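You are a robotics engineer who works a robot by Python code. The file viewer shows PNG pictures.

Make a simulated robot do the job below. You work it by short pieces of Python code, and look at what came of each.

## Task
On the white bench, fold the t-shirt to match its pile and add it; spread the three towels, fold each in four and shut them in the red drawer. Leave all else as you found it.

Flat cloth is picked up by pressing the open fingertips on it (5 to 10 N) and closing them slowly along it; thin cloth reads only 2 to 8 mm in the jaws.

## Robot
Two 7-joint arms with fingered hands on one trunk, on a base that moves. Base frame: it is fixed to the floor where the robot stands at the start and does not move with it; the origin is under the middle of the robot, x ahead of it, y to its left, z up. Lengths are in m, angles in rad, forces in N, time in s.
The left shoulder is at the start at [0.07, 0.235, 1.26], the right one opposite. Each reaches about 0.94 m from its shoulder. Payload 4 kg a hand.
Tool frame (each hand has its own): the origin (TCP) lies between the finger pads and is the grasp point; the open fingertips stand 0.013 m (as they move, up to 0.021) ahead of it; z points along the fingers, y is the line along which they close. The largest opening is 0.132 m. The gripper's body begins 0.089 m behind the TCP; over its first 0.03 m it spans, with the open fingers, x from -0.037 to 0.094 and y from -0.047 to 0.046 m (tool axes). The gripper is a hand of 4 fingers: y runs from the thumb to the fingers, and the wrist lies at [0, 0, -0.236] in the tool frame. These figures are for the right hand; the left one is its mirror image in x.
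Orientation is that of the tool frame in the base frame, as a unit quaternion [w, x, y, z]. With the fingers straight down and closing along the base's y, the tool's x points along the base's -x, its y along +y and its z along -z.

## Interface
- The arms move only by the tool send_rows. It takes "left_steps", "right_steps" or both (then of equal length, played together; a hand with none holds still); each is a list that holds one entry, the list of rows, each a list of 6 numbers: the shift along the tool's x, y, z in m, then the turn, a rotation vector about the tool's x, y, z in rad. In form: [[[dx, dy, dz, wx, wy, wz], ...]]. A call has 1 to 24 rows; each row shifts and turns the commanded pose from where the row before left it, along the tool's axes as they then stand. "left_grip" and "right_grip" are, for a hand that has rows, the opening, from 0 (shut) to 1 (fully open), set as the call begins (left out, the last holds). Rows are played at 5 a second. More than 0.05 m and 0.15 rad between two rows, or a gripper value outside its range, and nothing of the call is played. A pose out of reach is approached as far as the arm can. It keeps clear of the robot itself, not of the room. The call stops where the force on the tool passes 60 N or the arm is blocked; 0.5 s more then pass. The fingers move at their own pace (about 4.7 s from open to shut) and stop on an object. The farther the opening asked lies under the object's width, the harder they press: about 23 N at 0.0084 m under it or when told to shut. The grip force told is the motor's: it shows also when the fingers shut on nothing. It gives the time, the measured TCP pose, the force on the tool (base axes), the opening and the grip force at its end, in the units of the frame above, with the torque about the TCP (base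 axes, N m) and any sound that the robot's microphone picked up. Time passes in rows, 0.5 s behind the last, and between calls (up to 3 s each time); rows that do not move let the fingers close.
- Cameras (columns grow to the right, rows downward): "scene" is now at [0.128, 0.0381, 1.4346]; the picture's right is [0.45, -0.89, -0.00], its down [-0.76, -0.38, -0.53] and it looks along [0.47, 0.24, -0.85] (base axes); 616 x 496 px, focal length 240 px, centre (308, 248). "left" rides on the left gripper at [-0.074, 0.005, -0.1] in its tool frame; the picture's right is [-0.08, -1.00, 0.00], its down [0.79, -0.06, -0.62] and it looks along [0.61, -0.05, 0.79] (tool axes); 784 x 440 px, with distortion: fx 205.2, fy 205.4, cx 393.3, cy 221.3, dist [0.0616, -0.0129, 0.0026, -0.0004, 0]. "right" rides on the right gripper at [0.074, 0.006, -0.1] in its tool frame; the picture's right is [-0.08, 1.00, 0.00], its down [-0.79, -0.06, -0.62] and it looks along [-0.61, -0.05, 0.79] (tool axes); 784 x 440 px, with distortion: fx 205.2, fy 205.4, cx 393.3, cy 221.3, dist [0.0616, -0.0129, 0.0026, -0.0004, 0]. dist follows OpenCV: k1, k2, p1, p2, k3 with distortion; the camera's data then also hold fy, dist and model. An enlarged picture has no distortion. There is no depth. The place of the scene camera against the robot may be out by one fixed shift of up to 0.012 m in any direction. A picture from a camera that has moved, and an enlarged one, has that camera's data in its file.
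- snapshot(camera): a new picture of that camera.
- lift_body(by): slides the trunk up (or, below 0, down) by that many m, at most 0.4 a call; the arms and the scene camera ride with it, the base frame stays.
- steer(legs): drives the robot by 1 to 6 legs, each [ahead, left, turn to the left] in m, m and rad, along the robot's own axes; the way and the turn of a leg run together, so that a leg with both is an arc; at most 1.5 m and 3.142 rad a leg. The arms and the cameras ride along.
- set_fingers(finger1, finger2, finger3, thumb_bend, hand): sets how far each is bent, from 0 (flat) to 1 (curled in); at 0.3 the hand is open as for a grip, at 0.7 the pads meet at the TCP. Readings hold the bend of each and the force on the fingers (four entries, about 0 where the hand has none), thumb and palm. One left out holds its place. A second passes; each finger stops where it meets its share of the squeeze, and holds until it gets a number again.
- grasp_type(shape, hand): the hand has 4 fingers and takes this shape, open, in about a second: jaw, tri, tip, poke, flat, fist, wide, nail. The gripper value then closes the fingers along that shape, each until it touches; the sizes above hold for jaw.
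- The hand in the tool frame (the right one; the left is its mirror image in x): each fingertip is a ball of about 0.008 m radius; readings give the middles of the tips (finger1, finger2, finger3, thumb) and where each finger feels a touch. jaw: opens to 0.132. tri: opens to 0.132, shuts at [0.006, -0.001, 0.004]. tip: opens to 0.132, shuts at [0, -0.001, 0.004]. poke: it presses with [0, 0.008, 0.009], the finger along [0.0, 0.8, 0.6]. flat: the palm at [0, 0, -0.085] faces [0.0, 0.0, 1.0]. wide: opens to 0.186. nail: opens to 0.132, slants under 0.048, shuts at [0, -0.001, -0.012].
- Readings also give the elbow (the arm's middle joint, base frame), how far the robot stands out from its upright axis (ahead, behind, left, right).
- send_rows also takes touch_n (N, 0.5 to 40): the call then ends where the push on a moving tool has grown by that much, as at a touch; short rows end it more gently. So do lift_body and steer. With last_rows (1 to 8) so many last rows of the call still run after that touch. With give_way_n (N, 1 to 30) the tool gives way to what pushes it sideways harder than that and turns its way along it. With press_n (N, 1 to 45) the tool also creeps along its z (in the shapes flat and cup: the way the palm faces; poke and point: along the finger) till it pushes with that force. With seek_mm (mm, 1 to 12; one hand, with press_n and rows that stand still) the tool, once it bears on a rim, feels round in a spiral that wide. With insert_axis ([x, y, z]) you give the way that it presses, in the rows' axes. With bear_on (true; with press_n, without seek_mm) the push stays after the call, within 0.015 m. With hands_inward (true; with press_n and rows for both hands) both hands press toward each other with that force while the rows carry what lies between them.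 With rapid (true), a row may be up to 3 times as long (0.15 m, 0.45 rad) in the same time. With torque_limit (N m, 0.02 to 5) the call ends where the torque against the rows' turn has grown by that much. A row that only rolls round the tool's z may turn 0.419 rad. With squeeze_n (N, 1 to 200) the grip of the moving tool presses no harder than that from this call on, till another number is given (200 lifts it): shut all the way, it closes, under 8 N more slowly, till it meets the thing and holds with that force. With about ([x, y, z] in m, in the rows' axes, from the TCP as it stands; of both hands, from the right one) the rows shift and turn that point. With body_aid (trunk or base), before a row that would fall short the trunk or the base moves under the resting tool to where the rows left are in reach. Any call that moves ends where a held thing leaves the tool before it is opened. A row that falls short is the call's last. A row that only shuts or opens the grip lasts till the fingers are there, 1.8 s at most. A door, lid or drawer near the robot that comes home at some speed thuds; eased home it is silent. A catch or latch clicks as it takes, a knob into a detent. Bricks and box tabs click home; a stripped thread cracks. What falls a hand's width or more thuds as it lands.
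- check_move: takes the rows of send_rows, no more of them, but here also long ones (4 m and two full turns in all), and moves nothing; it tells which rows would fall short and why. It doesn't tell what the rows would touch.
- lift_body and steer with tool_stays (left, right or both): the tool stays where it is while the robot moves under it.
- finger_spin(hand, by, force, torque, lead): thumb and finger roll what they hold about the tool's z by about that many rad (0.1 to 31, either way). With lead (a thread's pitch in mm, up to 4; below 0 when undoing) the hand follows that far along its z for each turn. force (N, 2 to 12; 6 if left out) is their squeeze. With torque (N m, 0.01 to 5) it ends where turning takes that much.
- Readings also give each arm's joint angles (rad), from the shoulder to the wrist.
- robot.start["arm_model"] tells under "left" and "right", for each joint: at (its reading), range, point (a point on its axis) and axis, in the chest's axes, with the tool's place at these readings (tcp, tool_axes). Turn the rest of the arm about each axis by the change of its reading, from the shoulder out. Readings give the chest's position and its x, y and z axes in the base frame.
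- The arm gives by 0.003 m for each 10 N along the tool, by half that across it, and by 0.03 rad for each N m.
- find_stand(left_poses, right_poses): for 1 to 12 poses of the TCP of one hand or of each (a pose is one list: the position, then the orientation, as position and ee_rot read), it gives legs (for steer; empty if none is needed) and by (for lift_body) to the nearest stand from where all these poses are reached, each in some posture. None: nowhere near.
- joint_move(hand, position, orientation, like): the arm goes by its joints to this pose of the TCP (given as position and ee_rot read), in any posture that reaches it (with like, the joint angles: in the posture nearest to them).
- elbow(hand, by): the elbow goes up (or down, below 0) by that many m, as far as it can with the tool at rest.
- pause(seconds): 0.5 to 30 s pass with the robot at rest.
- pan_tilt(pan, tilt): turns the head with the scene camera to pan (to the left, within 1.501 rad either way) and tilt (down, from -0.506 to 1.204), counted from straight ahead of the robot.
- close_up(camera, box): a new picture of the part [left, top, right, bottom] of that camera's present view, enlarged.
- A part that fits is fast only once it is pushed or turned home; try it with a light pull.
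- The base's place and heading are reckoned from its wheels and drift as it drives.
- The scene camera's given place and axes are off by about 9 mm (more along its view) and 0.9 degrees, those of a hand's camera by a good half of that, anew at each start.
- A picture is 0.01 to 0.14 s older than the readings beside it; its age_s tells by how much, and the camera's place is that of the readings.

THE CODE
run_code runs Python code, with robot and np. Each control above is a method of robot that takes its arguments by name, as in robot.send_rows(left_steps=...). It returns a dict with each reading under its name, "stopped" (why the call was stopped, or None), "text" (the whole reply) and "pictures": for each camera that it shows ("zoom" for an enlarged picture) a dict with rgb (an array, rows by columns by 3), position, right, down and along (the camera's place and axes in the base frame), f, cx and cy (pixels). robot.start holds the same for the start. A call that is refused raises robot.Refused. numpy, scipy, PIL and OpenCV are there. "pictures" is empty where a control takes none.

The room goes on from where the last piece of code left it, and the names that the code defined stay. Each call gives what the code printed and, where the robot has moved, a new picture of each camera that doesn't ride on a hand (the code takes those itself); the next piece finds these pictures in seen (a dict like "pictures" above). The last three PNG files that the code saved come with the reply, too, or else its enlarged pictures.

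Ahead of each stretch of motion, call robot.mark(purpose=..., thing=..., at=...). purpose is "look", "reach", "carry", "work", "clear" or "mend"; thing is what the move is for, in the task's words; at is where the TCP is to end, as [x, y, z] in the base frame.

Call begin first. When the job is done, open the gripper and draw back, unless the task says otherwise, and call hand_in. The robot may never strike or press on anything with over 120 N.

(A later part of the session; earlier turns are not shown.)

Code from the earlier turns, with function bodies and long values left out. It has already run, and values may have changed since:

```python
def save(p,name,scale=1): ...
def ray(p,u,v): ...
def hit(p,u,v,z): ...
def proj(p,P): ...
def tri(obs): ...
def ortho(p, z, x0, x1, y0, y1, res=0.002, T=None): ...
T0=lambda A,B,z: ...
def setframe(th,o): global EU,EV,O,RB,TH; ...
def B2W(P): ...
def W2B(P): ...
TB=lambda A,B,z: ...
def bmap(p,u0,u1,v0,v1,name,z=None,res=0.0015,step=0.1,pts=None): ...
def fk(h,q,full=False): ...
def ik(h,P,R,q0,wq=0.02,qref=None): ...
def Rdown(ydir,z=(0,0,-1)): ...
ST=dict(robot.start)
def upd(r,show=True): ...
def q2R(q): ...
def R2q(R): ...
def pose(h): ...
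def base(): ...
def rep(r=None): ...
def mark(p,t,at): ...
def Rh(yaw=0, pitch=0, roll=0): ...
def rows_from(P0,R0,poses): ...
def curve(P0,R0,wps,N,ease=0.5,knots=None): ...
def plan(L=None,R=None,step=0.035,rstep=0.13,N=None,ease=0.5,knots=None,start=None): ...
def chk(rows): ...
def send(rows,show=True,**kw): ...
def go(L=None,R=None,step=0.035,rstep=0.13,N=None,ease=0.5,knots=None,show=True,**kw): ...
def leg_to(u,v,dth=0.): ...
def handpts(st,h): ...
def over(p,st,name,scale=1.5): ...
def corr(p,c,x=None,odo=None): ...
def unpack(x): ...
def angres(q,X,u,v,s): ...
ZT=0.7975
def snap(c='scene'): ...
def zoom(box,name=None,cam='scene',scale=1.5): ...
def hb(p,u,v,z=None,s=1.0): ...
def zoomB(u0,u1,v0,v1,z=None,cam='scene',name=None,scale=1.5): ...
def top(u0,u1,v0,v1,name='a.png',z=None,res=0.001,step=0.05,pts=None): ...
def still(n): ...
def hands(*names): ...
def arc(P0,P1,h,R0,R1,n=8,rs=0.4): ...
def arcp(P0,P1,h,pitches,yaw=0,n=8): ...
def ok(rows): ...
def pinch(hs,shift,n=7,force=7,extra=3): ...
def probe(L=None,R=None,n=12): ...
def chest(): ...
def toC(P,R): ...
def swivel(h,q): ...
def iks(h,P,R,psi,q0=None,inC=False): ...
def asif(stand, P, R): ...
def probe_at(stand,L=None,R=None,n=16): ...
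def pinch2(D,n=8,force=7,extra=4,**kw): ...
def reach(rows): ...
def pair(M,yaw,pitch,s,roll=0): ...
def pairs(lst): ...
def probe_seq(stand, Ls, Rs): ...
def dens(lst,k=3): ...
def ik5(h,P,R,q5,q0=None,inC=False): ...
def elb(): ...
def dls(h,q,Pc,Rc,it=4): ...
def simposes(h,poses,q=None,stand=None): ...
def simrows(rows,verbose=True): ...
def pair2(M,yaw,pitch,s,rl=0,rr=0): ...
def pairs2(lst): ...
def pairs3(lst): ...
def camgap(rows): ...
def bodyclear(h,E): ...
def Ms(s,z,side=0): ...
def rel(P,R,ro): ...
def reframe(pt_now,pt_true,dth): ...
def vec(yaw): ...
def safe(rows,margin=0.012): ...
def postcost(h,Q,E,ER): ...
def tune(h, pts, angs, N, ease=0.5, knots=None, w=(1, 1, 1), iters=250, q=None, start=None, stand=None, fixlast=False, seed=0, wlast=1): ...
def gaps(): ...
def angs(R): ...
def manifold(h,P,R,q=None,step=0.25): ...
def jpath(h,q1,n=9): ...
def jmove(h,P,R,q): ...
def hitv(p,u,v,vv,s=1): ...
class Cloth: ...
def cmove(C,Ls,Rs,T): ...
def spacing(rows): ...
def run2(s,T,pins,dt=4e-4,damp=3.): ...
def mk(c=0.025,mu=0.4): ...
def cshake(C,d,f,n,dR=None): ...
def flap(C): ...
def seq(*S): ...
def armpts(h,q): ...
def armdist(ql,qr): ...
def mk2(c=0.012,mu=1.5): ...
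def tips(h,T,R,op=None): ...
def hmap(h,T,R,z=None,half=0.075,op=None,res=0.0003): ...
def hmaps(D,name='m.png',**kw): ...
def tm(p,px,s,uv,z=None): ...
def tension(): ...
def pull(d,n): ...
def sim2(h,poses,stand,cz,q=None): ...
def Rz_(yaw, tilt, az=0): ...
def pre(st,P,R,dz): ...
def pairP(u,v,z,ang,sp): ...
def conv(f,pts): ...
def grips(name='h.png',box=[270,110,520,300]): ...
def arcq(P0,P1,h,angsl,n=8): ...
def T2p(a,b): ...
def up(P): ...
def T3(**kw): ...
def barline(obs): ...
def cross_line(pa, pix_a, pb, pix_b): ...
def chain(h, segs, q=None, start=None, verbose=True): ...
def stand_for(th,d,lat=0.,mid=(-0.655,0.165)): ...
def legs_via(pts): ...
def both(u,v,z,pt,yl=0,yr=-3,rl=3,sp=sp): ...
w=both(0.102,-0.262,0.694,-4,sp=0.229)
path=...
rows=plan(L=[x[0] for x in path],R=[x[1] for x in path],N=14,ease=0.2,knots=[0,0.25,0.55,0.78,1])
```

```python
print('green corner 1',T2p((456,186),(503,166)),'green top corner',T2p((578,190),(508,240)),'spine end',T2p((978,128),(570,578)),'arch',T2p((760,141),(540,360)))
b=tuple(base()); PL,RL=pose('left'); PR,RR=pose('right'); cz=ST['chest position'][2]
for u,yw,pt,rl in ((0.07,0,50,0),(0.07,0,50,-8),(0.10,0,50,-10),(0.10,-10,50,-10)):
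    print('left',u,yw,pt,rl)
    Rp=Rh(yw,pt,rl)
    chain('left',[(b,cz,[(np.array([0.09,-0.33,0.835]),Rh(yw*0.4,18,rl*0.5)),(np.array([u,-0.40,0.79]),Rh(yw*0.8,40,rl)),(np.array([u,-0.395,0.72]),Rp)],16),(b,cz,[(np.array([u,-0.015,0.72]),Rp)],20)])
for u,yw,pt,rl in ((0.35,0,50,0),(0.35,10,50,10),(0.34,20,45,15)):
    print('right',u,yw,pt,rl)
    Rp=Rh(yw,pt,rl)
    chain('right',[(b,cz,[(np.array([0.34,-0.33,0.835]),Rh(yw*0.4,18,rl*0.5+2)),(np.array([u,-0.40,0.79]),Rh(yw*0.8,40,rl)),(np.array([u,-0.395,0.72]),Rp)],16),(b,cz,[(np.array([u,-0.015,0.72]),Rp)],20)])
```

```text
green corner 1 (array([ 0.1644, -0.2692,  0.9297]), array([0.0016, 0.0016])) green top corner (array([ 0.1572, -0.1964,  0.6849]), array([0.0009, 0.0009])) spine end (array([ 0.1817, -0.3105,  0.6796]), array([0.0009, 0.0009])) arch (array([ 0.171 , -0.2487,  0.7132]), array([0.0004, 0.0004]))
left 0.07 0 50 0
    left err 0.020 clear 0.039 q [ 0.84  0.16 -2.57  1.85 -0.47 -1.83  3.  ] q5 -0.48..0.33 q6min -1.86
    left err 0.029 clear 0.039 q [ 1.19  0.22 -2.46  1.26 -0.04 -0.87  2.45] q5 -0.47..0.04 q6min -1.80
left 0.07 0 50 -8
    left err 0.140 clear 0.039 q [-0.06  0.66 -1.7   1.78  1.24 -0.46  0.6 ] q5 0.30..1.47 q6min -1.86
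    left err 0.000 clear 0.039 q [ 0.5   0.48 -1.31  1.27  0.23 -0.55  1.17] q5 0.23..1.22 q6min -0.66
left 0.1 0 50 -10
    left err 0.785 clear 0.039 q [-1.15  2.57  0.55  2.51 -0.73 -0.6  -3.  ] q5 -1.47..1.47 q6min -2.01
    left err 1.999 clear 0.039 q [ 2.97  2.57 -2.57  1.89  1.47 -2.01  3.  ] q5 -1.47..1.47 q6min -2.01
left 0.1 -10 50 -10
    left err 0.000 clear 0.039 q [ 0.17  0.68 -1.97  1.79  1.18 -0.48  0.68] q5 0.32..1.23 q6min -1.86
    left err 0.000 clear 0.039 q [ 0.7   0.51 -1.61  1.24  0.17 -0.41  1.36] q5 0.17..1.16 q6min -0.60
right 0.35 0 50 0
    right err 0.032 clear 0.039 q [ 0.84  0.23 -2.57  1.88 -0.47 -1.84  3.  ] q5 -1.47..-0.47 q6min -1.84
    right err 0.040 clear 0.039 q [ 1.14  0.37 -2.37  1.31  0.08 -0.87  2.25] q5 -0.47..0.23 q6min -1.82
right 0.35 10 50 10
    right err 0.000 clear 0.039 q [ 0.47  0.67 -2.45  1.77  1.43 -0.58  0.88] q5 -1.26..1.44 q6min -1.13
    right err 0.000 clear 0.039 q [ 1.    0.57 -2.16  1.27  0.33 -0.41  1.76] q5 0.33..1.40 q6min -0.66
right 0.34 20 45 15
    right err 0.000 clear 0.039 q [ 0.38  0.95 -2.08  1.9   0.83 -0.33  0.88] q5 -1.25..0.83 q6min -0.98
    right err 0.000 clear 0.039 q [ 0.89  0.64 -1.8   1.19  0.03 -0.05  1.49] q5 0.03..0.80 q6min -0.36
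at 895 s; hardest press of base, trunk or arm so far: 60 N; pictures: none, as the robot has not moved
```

```python
for SC in ((0.27,-0.735,0.012),(0.22,-0.735,0.012)):
  for u,yw,pt,rl in ((0.095,0,52,0),(0.095,0,52,-6),(0.095,0,52,6),(0.095,0,45,0)):
    print(SC,u,yw,pt,rl); Rp=Rh(yw,pt,rl); P0=PL+[SC[0]-b[0],SC[1]-b[1],0]
    chain('left',[(SC,cz,[(np.array([(P0[0]+u)/2,-0.385,0.80]),Rh(yw*0.4,20,rl*0.5)),(np.array([u,-0.40,0.76]),Rh(yw*0.8,pt-10,rl)),(np.array([u,-0.388,0.71]),Rp)],14),(SC,cz,[(np.array([u,-0.012,0.71]),Rp)],20)])
```

```text
(0.27, -0.735, 0.012) 0.095 0 52 0
    left err 0.000 clear 0.039 q [ 0.09  0.67 -1.64  1.7   1.18 -0.61  0.69] q5 0.32..1.18 q6min -1.84
    left err 0.000 clear 0.039 q [ 0.63  0.3  -1.26  0.83  0.19 -0.44  1.18] q5 0.19..1.15 q6min -0.70
(0.27, -0.735, 0.012) 0.095 0 52 -6
    left err 0.000 clear 0.039 q [-0.56  0.45 -0.6   1.79  0.47 -0.24  0.36] q5 0.33..0.47 q6min -1.84
    left err 0.000 clear 0.039 q [ 0.41  0.15 -0.5   0.84  0.02 -0.27  0.5 ] q5 0.02..0.45 q6min -0.40
(0.27, -0.735, 0.012) 0.095 0 52 6
    left err 0.045 clear 0.039 q [ 0.98  0.24 -2.57  1.77 -0.47 -1.65  3.  ] q5 -0.77..0.82 q6min -1.84
    left err 0.028 clear 0.039 q [ 1.09  0.12 -2.44  0.8  -0.13 -0.63  2.49] q5 -0.49..-0.04 q6min -1.63
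(0.27, -0.735, 0.012) 0.095 0 45 0
    left err 0.000 clear 0.039 q [-0.04  0.7  -1.39  1.8   0.97 -0.68  0.64] q5 0.32..0.97 q6min -1.84
    left err 0.000 clear 0.039 q [ 0.59  0.27 -1.    0.85  0.02 -0.51  1.01] q5 0.02..0.94 q6min -0.77
(0.22, -0.735, 0.012) 0.095 0 52 0
    left err 0.024 clear 0.039 q [ 0.7   0.34 -2.57  1.59  1.47 -1.17  1.11] q5 0.32..1.47 q6min -1.84
    left err 0.016 clear 0.039 q [ 0.86  0.22 -1.81  0.77  0.12 -0.56  1.73] q5 0.12..1.47 q6min -1.20
(0.22, -0.735, 0.012) 0.095 0 52 -6
    left err 0.000 clear 0.039 q [-0.1   0.61 -1.35  1.71  0.96 -0.46  0.6 ] q5 0.33..0.96 q6min -1.84
    left err 0.000 clear 0.039 q [ 0.56  0.21 -1.04  0.79  0.14 -0.34  0.98] q5 0.14..0.94 q6min -0.56
(0.22, -0.735, 0.012) 0.095 0 52 6
    left err 0.000 clear 0.039 q [ 0.96  0.16 -2.57  1.73 -0.33 -1.65  2.88] q5 -0.33..0.50 q6min -1.84
    left err 0.000 clear 0.029 q [ 1.09 -0.03 -2.54  0.7  -0.26 -0.6   2.68] q5 -0.34..-0.26 q6min -1.63
(0.22, -0.735, 0.012) 0.095 0 45 0
    left err 0.000 clear 0.039 q [ 0.67  0.42 -2.42  1.7   1.37 -1.16  1.04] q5 0.32..1.38 q6min -1.84
    left err 0.000 clear 0.039 q [ 0.83  0.23 -1.58  0.79 -0.05 -0.55  1.6 ] q5 -0.05..1.30 q6min -1.16
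at 895 s; hardest press of base, trunk or arm so far: 60 N; pictures: none, as the robot has not moved
```

```python
PL,RL=pose('left'); PR,RR=pose('right')
rows=plan(L=[(PL+[-0.02,0.0,0.035],Rh(0,10,-5))],R=[(PR+[0.08,0.03,0.07],Rh(12,12,8))],N=8)
if safe(rows,0.01):
    mark('reach','red drawer',[0.095,-0.38,0.71])
    send(rows,left_grip=0.03,show=False)
    upd(robot.steer(legs=[leg_to(0.27,-0.735,0.013)]))
    ps_=zoomB(-0.05,0.49,-0.43,0.03,z=0.72,name='a.png'); hands('h.png')
```

```text
sim left min q2 0.06 (row 1), min|elbow y| 0.240, min q6 -1.86, max q4 2.15, q5 0.32..0.33, err 0.0000, low elbow 0.98 end [-0.22  0.17 -0.47  2.15  0.33 -1.69  0.15]
  sim right min q2 0.68 (row 1), min|elbow y| 0.431, min q6 -0.46, max q4 2.17, q5 -1.25..-1.03, err 0.0000, low elbow 1.19 end [ 1.14  1.09 -1.63  2.17 -1.03 -0.46  2.27]
  clear {'left': 0.039, 'right': 0.039} camgap 0.094
8 rows: every row is in reach
left fingertips at the last pose, as now bent (base frame): [[0.192, 0.214, 0.837], [0.188, 0.237, 0.836], [0.184, 0.259, 0.834], [0.119, 0.222, 0.825]]
right fingertips at the last pose, as now bent (base frame): [[0.278, -0.053, 0.876], [0.289, -0.073, 0.873], [0.299, -0.093, 0.87], [0.226, -0.102, 0.859]]
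t=898.8 stopped=None base=[ 0.272 -0.738  0.006] chestz=1.331
  l P=[ 0.1589 -0.361   0.8351] y=[0.01 0.98 0.17] z=[ 0.09  0.17 -0.98] F=[ 0.  -0.4  1.4] op=0.0036 gf=0.0 ff=[0.0, 0.0, 0.0, 0.0, 0.0, 0.0] q=[-0.23  0.18 -0.48  2.16  0.33 -1.69  0.16]
  r P=[ 0.4916 -0.3294  0.8704] y=[-0.2   0.96  0.21] z=[-0.18  0.18 -0.97] F=[ 0.5 -0.2  0.3] op=0.0530 gf=0.1 ff=[0.0, 0.0, 0.0, 0.0, 0.1, 0.0] q=[ 1.14  1.09 -1.64  2.18 -1.03 -0.47  2.27]
   hardest press of base, trunk or arm so far 60 N
   stops so far 1
at 899 s; hardest press of base, trunk or arm so far: 60 N; pictures: scene, a.png, h.png
```

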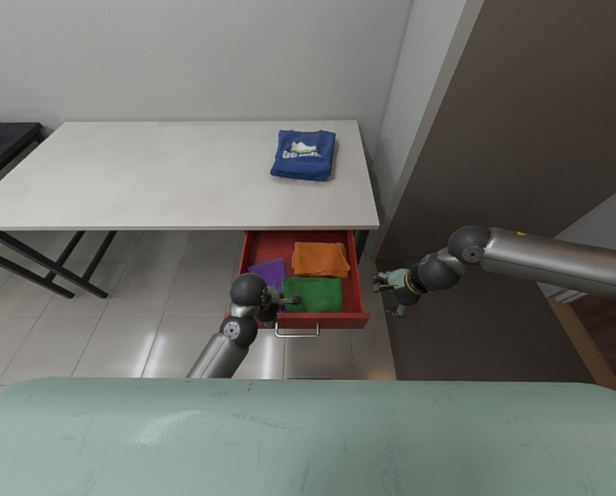

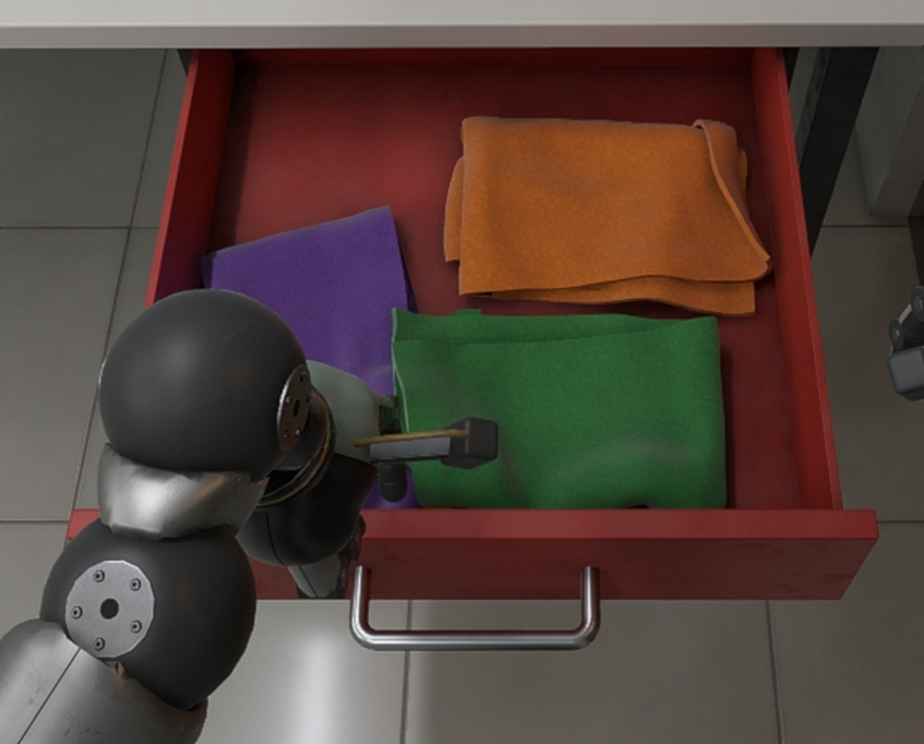

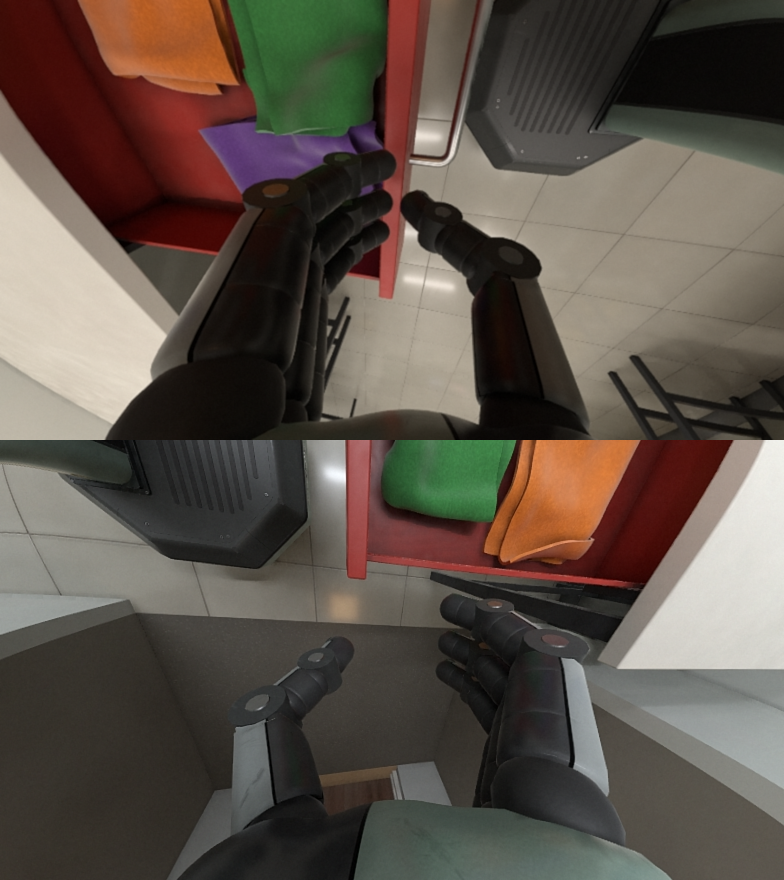

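```python
post=hb(ps_,360,569,0.707,1.5); face=hb(ps_,500,538,0.762,1.5); edge=hb(ps_,300,24,ZT,1.5)
print('post',post.round(3),'face top',face.round(3),'bench edge',edge.round(3),hb(ps_,800,25,ZT,1.5).round(3),'left end',hb(ps_,68,540,0.762,1.5).round(3))
vf=(post[1]+face[1])/2; up=post[0]-0.056
Rp=Rh(0,51,-6); C=np.array([up,vf-0.024,0.708]); print(C)
w=[(np.array([up+0.025,vf-0.028,0.81]),Rh(0,24,-6)),(np.array([up,vf-0.04,0.755]),Rh(0,42,-6)),(C,Rp)]
rows=plan(L=w,N=12); b=tuple(base())
chain('left',[(b,ST['chest position'][2],w,12),(b,ST['chest position'][2],[(C+[-0.004,0.372,0],Rp)],20)])
if safe(rows,0.012):
    send(rows); gaps(); hands('h.png')
```

```text
post [ 0.153 -0.36   0.707] face top [ 0.241 -0.358  0.762] bench edge [0.087 0.001 0.798] [0.445 0.005 0.798] left end [-0.013 -0.363  0.762]
[ 0.0966 -0.3831  0.708 ]
    left err 0.000 clear 0.037 q [-0.7   0.03 -0.12  1.8   0.   -0.21  0.02] q5 0.00..0.34 q6min -1.63
    left err 0.000 clear 0.034 q [ 0.37 -0.02 -0.07  0.81 -0.07 -0.29  0.07] q5 -0.07..0.00 q6min -0.40
  sim left min q2 0.01 (row 6), min|elbow y| 0.231, min q6 -1.63, max q4 2.24, q5 0.00..0.34, err 0.0000, low elbow 0.99 end [-0.7   0.03 -0.12  1.8   0.   -0.21  0.02]
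  clear {'left': 0.037} 
12 rows: every row is in reach
left fingertips at the last pose, as now bent (base frame): [[0.06, 0.169, 0.714], [0.057, 0.191, 0.712], [0.054, 0.214, 0.711], [0.042, 0.188, 0.696]]
t=901.6 stopped=None base=[ 0.272 -0.738  0.006] chestz=1.330
  l P=[ 0.0961 -0.3834  0.7079] y=[0.   0.63 0.78] z=[ 0.11  0.77 -0.63] F=[-0.1 -0.4  1.9] op=0.0036 gf=0.0 ff=[0.1, 0.0, 0.0, 0.1, 0.0, 0.1] q=[-0.7   0.11 -0.19  1.81  0.08 -0.2   0.08]
  r P=[ 0.4911 -0.3288  0.8705] y=[-0.2   0.96  0.21] z=[-0.18  0.18 -0.97] F=[ 1.  -0.3  0.2] op=0.0530 gf=0.0 ff=[0.0, 0.1, 0.0, 0.0, 0.1, 0.1] q=[ 1.14  1.09 -1.64  2.18 -1.03 -0.47  2.27]
   left joints allow a turn about the tool's z of [3.665, -1.222]
   hardest press of base, trunk or arm so far 60 N
   stops so far 1
left gap 0.0225 [ 0.0097  0.0102  0.0099 -0.0123]
right gap 0.0722 [ 0.0337  0.0358  0.0343 -0.0364]
at 902 s; hardest press of base, trunk or arm so far: 60 N; pictures: scene, h.png
```

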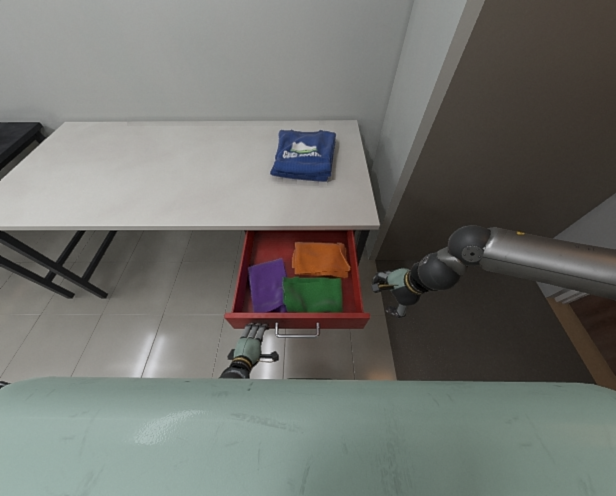

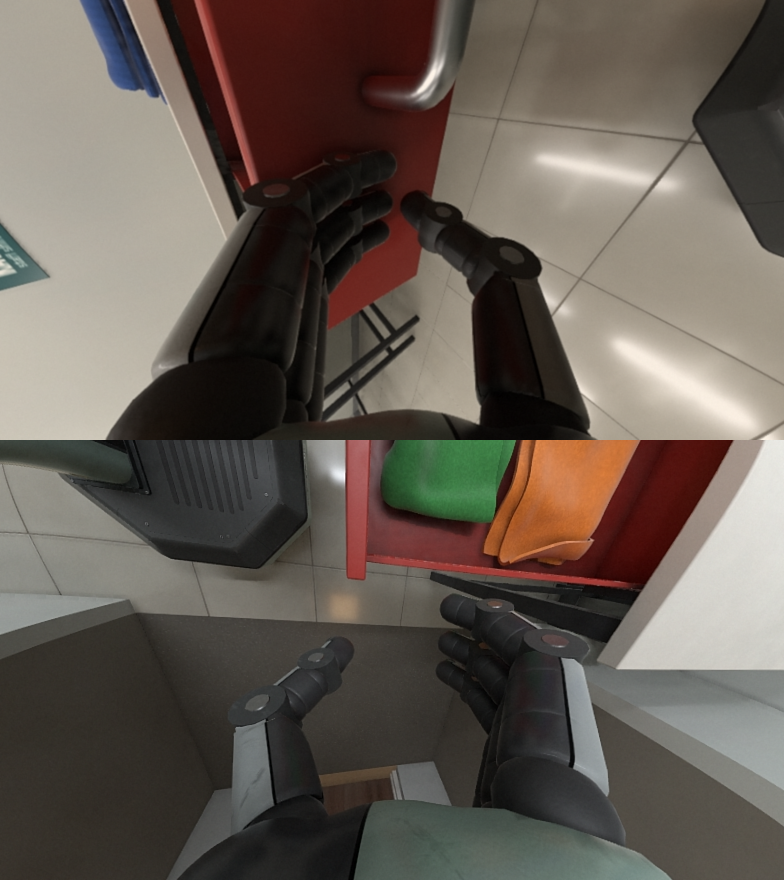

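```python
pd_=zoomB(-0.03,0.47,-0.37,0.06,z=0.68); bmap(pd_,-0.03,0.47,-0.37,0.08,'c.png',z=0.675,res=0.0006,step=0.05)
P,R=pose('left'); DD=np.array([-0.011,1,0])
mark('work','red drawer',P+DD*0.365)
rows=plan(L=[(P+DD*0.32,Rh(0,56,-6))],N=22,ease=1.0)
if safe(rows,0.012):
    send(rows); print(ST.get('left_touch'))
    ps_=zoomB(-0.05,0.52,-0.16,0.03,z=0.73,name='a.png'); hands('h.png')
```

```text
sim left min q2 0.03 (row 22), min|elbow y| 0.241, min q6 -0.32, max q4 1.80, q5 -0.02..0.08, err 0.0000, low elbow 0.98 end [ 0.17  0.03 -0.15  1.05 -0.02 -0.23  0.13]
  clear {'left': 0.039} 
22 rows: every row is in reach
left fingertips at the last pose, as now bent (base frame): [[0.371, 0.242, 0.715], [0.368, 0.265, 0.713], [0.364, 0.288, 0.712], [0.355, 0.262, 0.695]]
t=906.3 stopped=None base=[ 0.272 -0.738  0.006] chestz=1.331
  l P=[ 0.0918 -0.0676  0.7055] y=[-0.01  0.56  0.83] z=[ 0.1   0.82 -0.56] F=[ 1.1 -9.   0.1] op=0.0039 gf=0.1 ff=[0.1, 0.0, 8.6, 0.0, 0.0, 0.0] q=[ 0.14  0.03 -0.15  1.09 -0.01 -0.24  0.13]
  r P=[ 0.4914 -0.3291  0.8705] y=[-0.2   0.96  0.21] z=[-0.18  0.18 -0.97] F=[ 1.  -0.5  0.4] op=0.0530 gf=0.2 ff=[0.0, 0.0, 0.0, 0.1, 0.0, 0.0] q=[ 1.14  1.09 -1.64  2.18 -1.03 -0.47  2.27]
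   left_touch [None, None, [0.0275, 0.0156, 0.0096], None]
   left joints allow a turn about the tool's z of [5.236, -0.873]
   hardest press of base, trunk or arm so far 60 N
   stops so far 1
[None, None, [0.0275, 0.0156, 0.0096], None]
at 906 s; hardest press of base, trunk or arm so far: 60 N; pictures: scene, c.png, a.png, h.png
```

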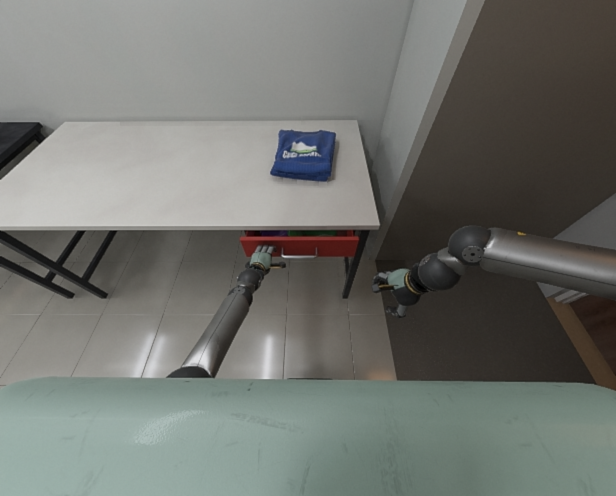

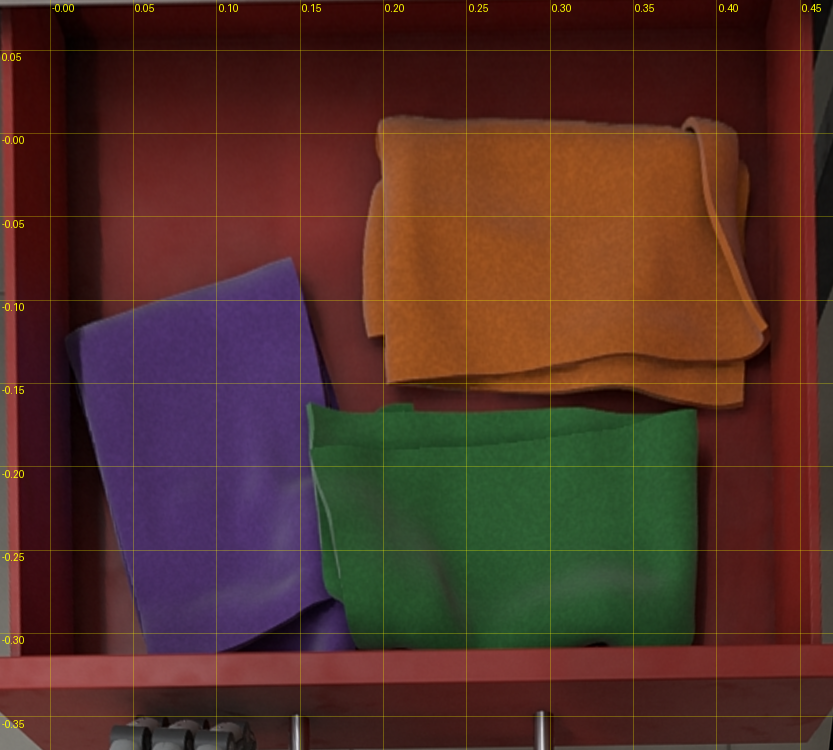

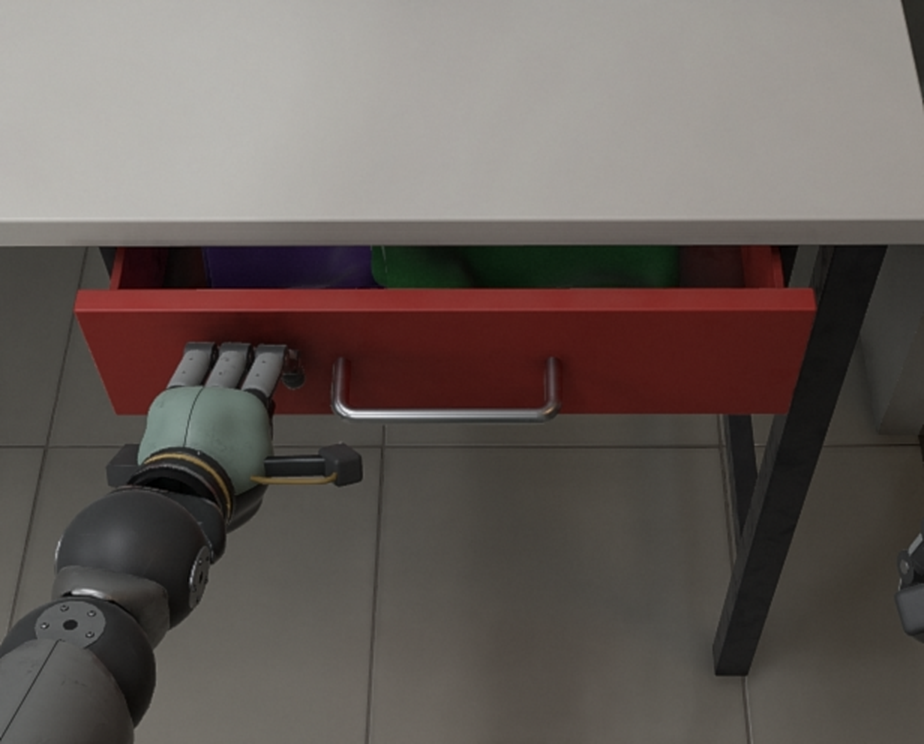

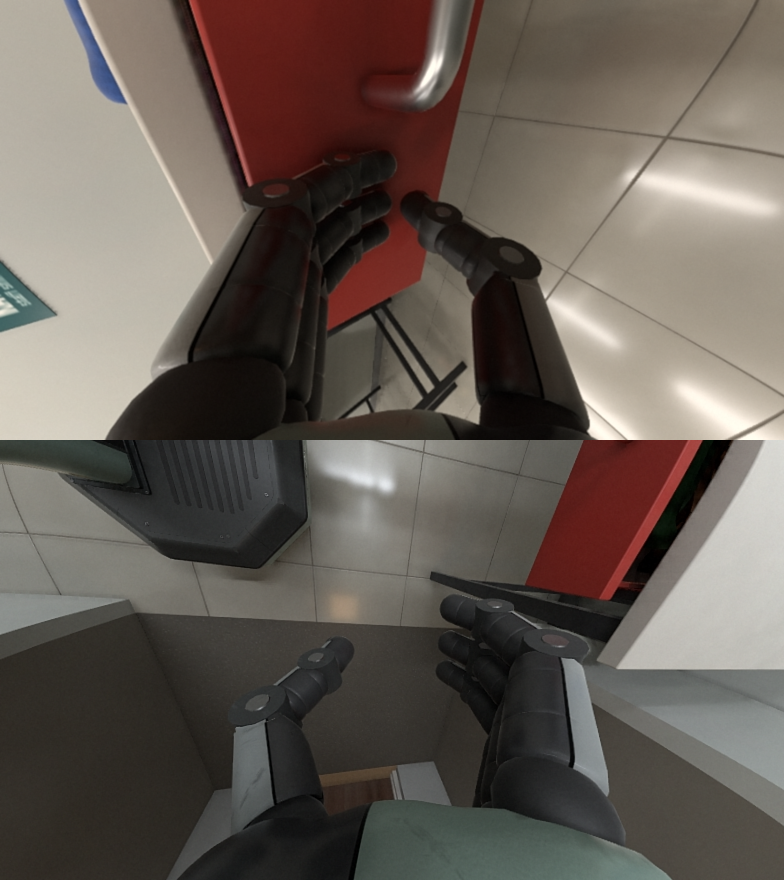

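```python
P,R=pose('left')
rows=plan(L=[(P+DD*0.07,R)],N=12,ease=0)
if safe(rows,0.012):
    r=send(rows,touch_n=10); print(ST.get('left_touch')); print([l for l in r['text'].split('\n') if 'sound' in l or 'click' in l or 'thud' in l])
    ps_=zoomB(-0.05,0.52,-0.12,0.03,z=0.73,name='a.png'); hands('h.png')
```

```text
sim left min q2 0.00 (row 12), min|elbow y| 0.231, min q6 -0.23, max q4 1.04, q5 -0.03..-0.02, err 0.0000, low elbow 0.99 end [ 0.43  0.   -0.15  0.68 -0.03 -0.12  0.14]
  clear {'left': 0.037} 
12 rows: every row is in reach
left fingertips at the last pose, as now bent (base frame): [[0.439, 0.258, 0.715], [0.436, 0.28, 0.714], [0.433, 0.303, 0.712], [0.423, 0.277, 0.696]]
t=909.2 stopped=stopped in row 11 (left hand): the force on the tool changed by as much as was asked; the commanded pose now lies on the row's line, as far along as the tool got base=[ 0.272 -0.738  0.006] chestz=1.330
  l P=[ 0.0914 -0.0206  0.7041] y=[-0.01  0.57  0.82] z=[ 0.09  0.82 -0.57] F=[ 0.  -8.7  0.9] op=0.0042 gf=0.1 ff=[0.1, 0.0, 8.4, 0.0, 0.0, 0.1] q=[ 0.31  0.01 -0.15  0.86 -0.01 -0.19  0.13]
  r P=[ 0.4913 -0.3289  0.8706] y=[-0.2   0.96  0.21] z=[-0.17  0.18 -0.97] F=[ 0.9 -0.5  0.2] op=0.0530 gf=0.1 ff=[0.0, 0.1, 0.1, 0.1, 0.1, 0.0] q=[ 1.14  1.09 -1.64  2.18 -1.03 -0.47  2.27]
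   left_touch [None, None, [0.0269, 0.0177, 0.0115], None]
   left joints allow a turn about the tool's z of [5.411, -1.047]
   heard thud
   hardest press of base, trunk or arm so far 60 N
   stops so far 1
   stopped in row 11 (left hand) the force on the tool changed by as much as was asked; the commanded pose now lies on the row's line, as far along as the tool got
[None, None, [0.0269, 0.0177, 0.0115], None]
['heard: thud']
at 909 s; hardest press of base, trunk or arm so far: 60 N; pictures: scene, a.png, h.png
```

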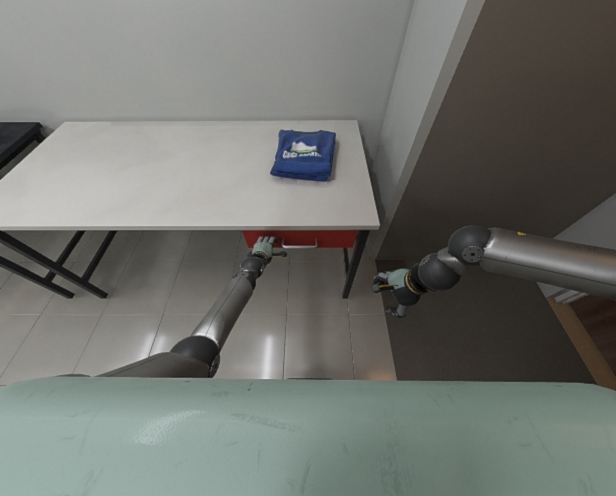

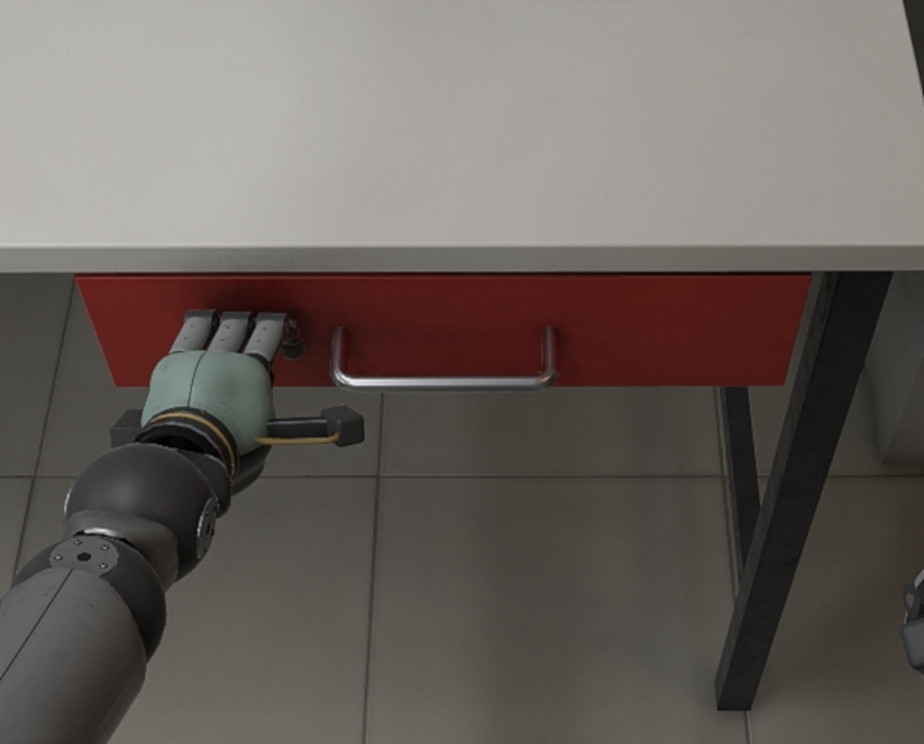

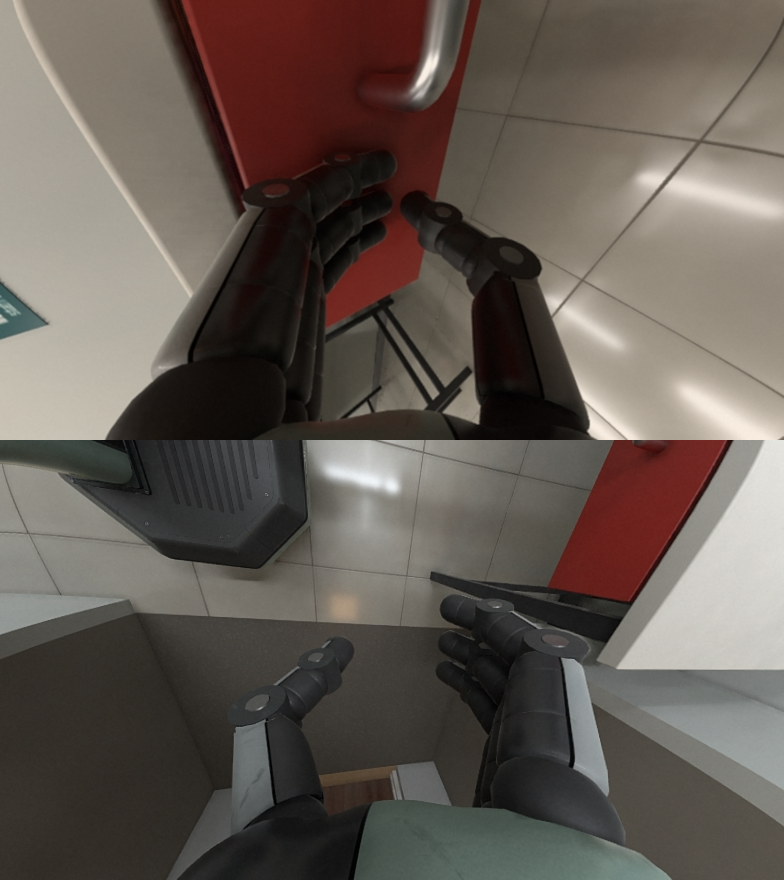

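```python
P,R=pose('left'); PR,RR=pose('right')
E=P+[-0.03,-0.24,0.05]
mark('clear','red drawer',E)
rows=plan(L=[(P+[0,-0.07,0.005],R),(E,Rh(0,45,-6))],N=14,ease=0.6); rows['right']=still(len(rows['left']))
if safe(rows,0.012):
    send(rows,left_grip=0.7,right_grip=0.7)
    ps_=zoomB(-0.05,0.52,-0.12,0.03,z=0.73,name='a.png')
    print('post roots',hb(ps_,340,329,0.707,1.5).round(3),hb(ps_,550,328,0.707,1.5).round(3),'bench edge',hb(ps_,440,245,ZT,1.5).round(3))
    zoomB(0.02,0.52,0.18,0.72,z=0.86,name='b.png'); save(snap('scene'),'c.png',1.6)
```

```text
sim left min q2 0.01 (row 1), min|elbow y| 0.234, min q6 -0.63, max q4 1.84, q5 -0.11..0.00, err 0.0000, low elbow 0.98 end [-0.4   0.14 -0.08  1.84 -0.11 -0.63  0.22]
  sim right min q2 1.08 (row 1), min|elbow y| 0.529, min q6 -0.46, max q4 2.17, q5 -1.03..-1.03, err 0.0000, low elbow 1.25 end [ 1.14  1.08 -1.64  2.17 -1.03 -0.46  2.27]
  clear {'left': 0.038, 'right': 0.039} camgap 0.338
14 rows: every row is in reach
left fingertips at the last pose, as now bent (base frame): [[0.175, 0.234, 0.761], [0.173, 0.257, 0.759], [0.172, 0.28, 0.758], [0.157, 0.254, 0.744]]
right fingertips at the last pose, as now bent (base frame): [[0.206, -0.149, 0.876], [0.217, -0.169, 0.873], [0.226, -0.19, 0.87], [0.153, -0.198, 0.859]]
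t=913.1 stopped=None base=[ 0.272 -0.738  0.006] chestz=1.331
  l P=[ 0.0575 -0.2563  0.7542] y=[0.01 0.7  0.71] z=[ 0.12  0.71 -0.7 ] F=[-0.3 -0.   1.8] op=0.0920 gf=0.1 ff=[0.0, 0.1, 0.0, 0.0, 0.1, 0.0] q=[-0.4   0.16 -0.08  1.84 -0.13 -0.62  0.23]
  r P=[ 0.491  -0.329   0.8705] y=[-0.2   0.96  0.21] z=[-0.17  0.18 -0.97] F=[ 0.8 -0.4  0.2] op=0.0904 gf=0.0 ff=[0.1, 0.0, 0.1, 0.0, 0.0, 0.0] q=[ 1.14  1.09 -1.64  2.18 -1.03 -0.47  2.27]
   left joints allow a turn about the tool's z of [4.712, -0.873]
   right joints allow a turn about the tool's z of [0.698, -5.236]
   hardest press of base, trunk or arm so far 60 N
   stops so far 1
post roots [0.148 0.004 0.707] [0.289 0.006 0.707] bench edge [0.218 0.003 0.798]
at 913 s; hardest press of base, trunk or arm so far: 60 N; pictures: scene, a.png, b.png, c.png
```

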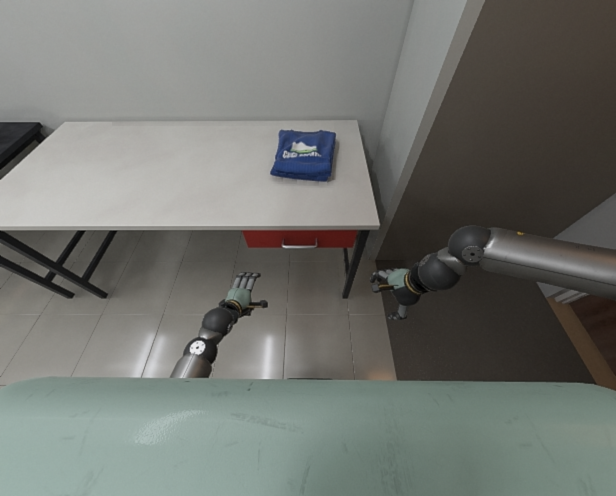

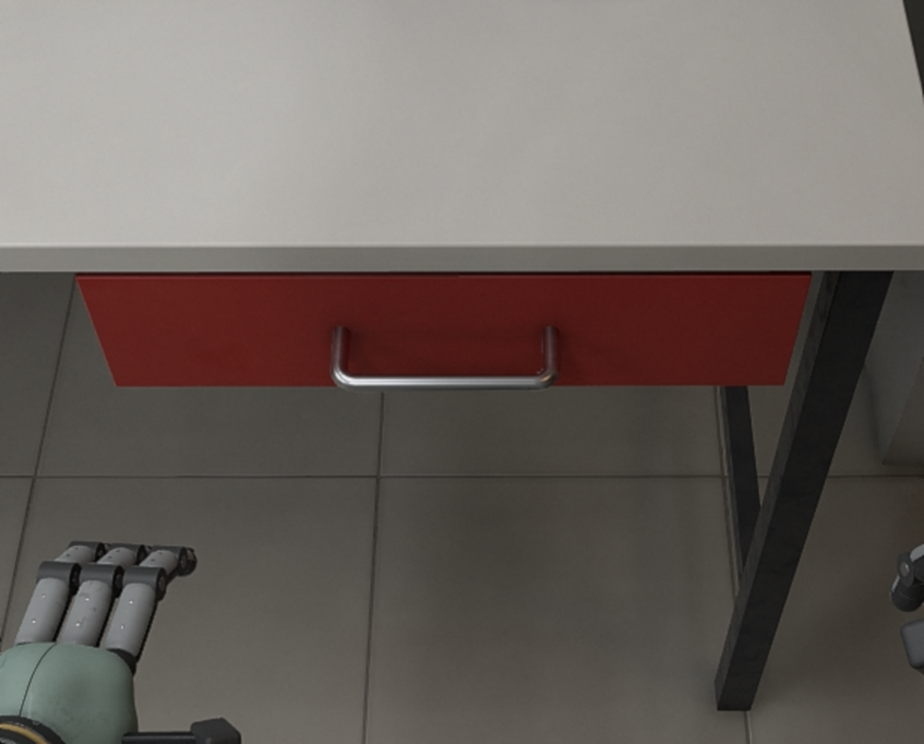

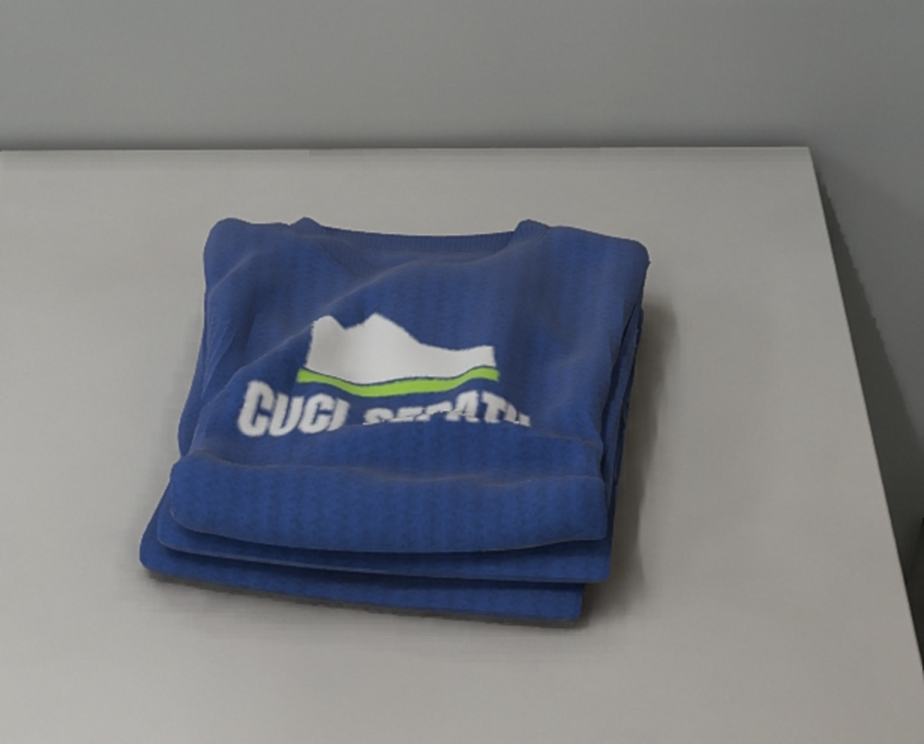

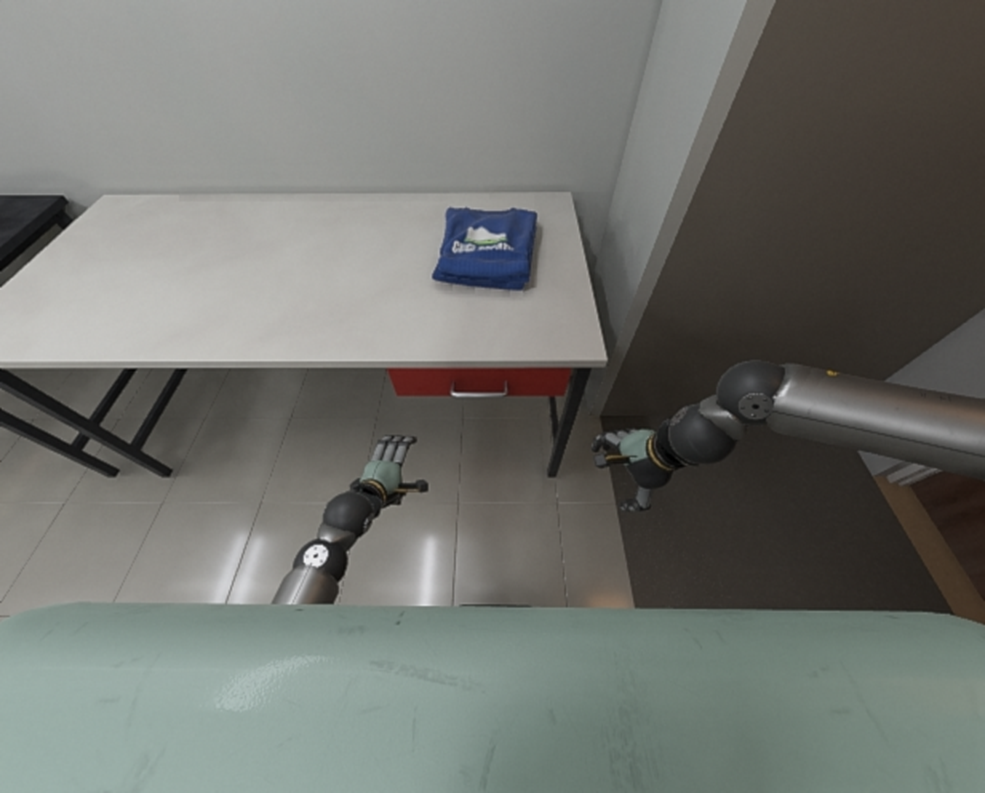

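Request:
hand_in()

```text
Handed in.
```

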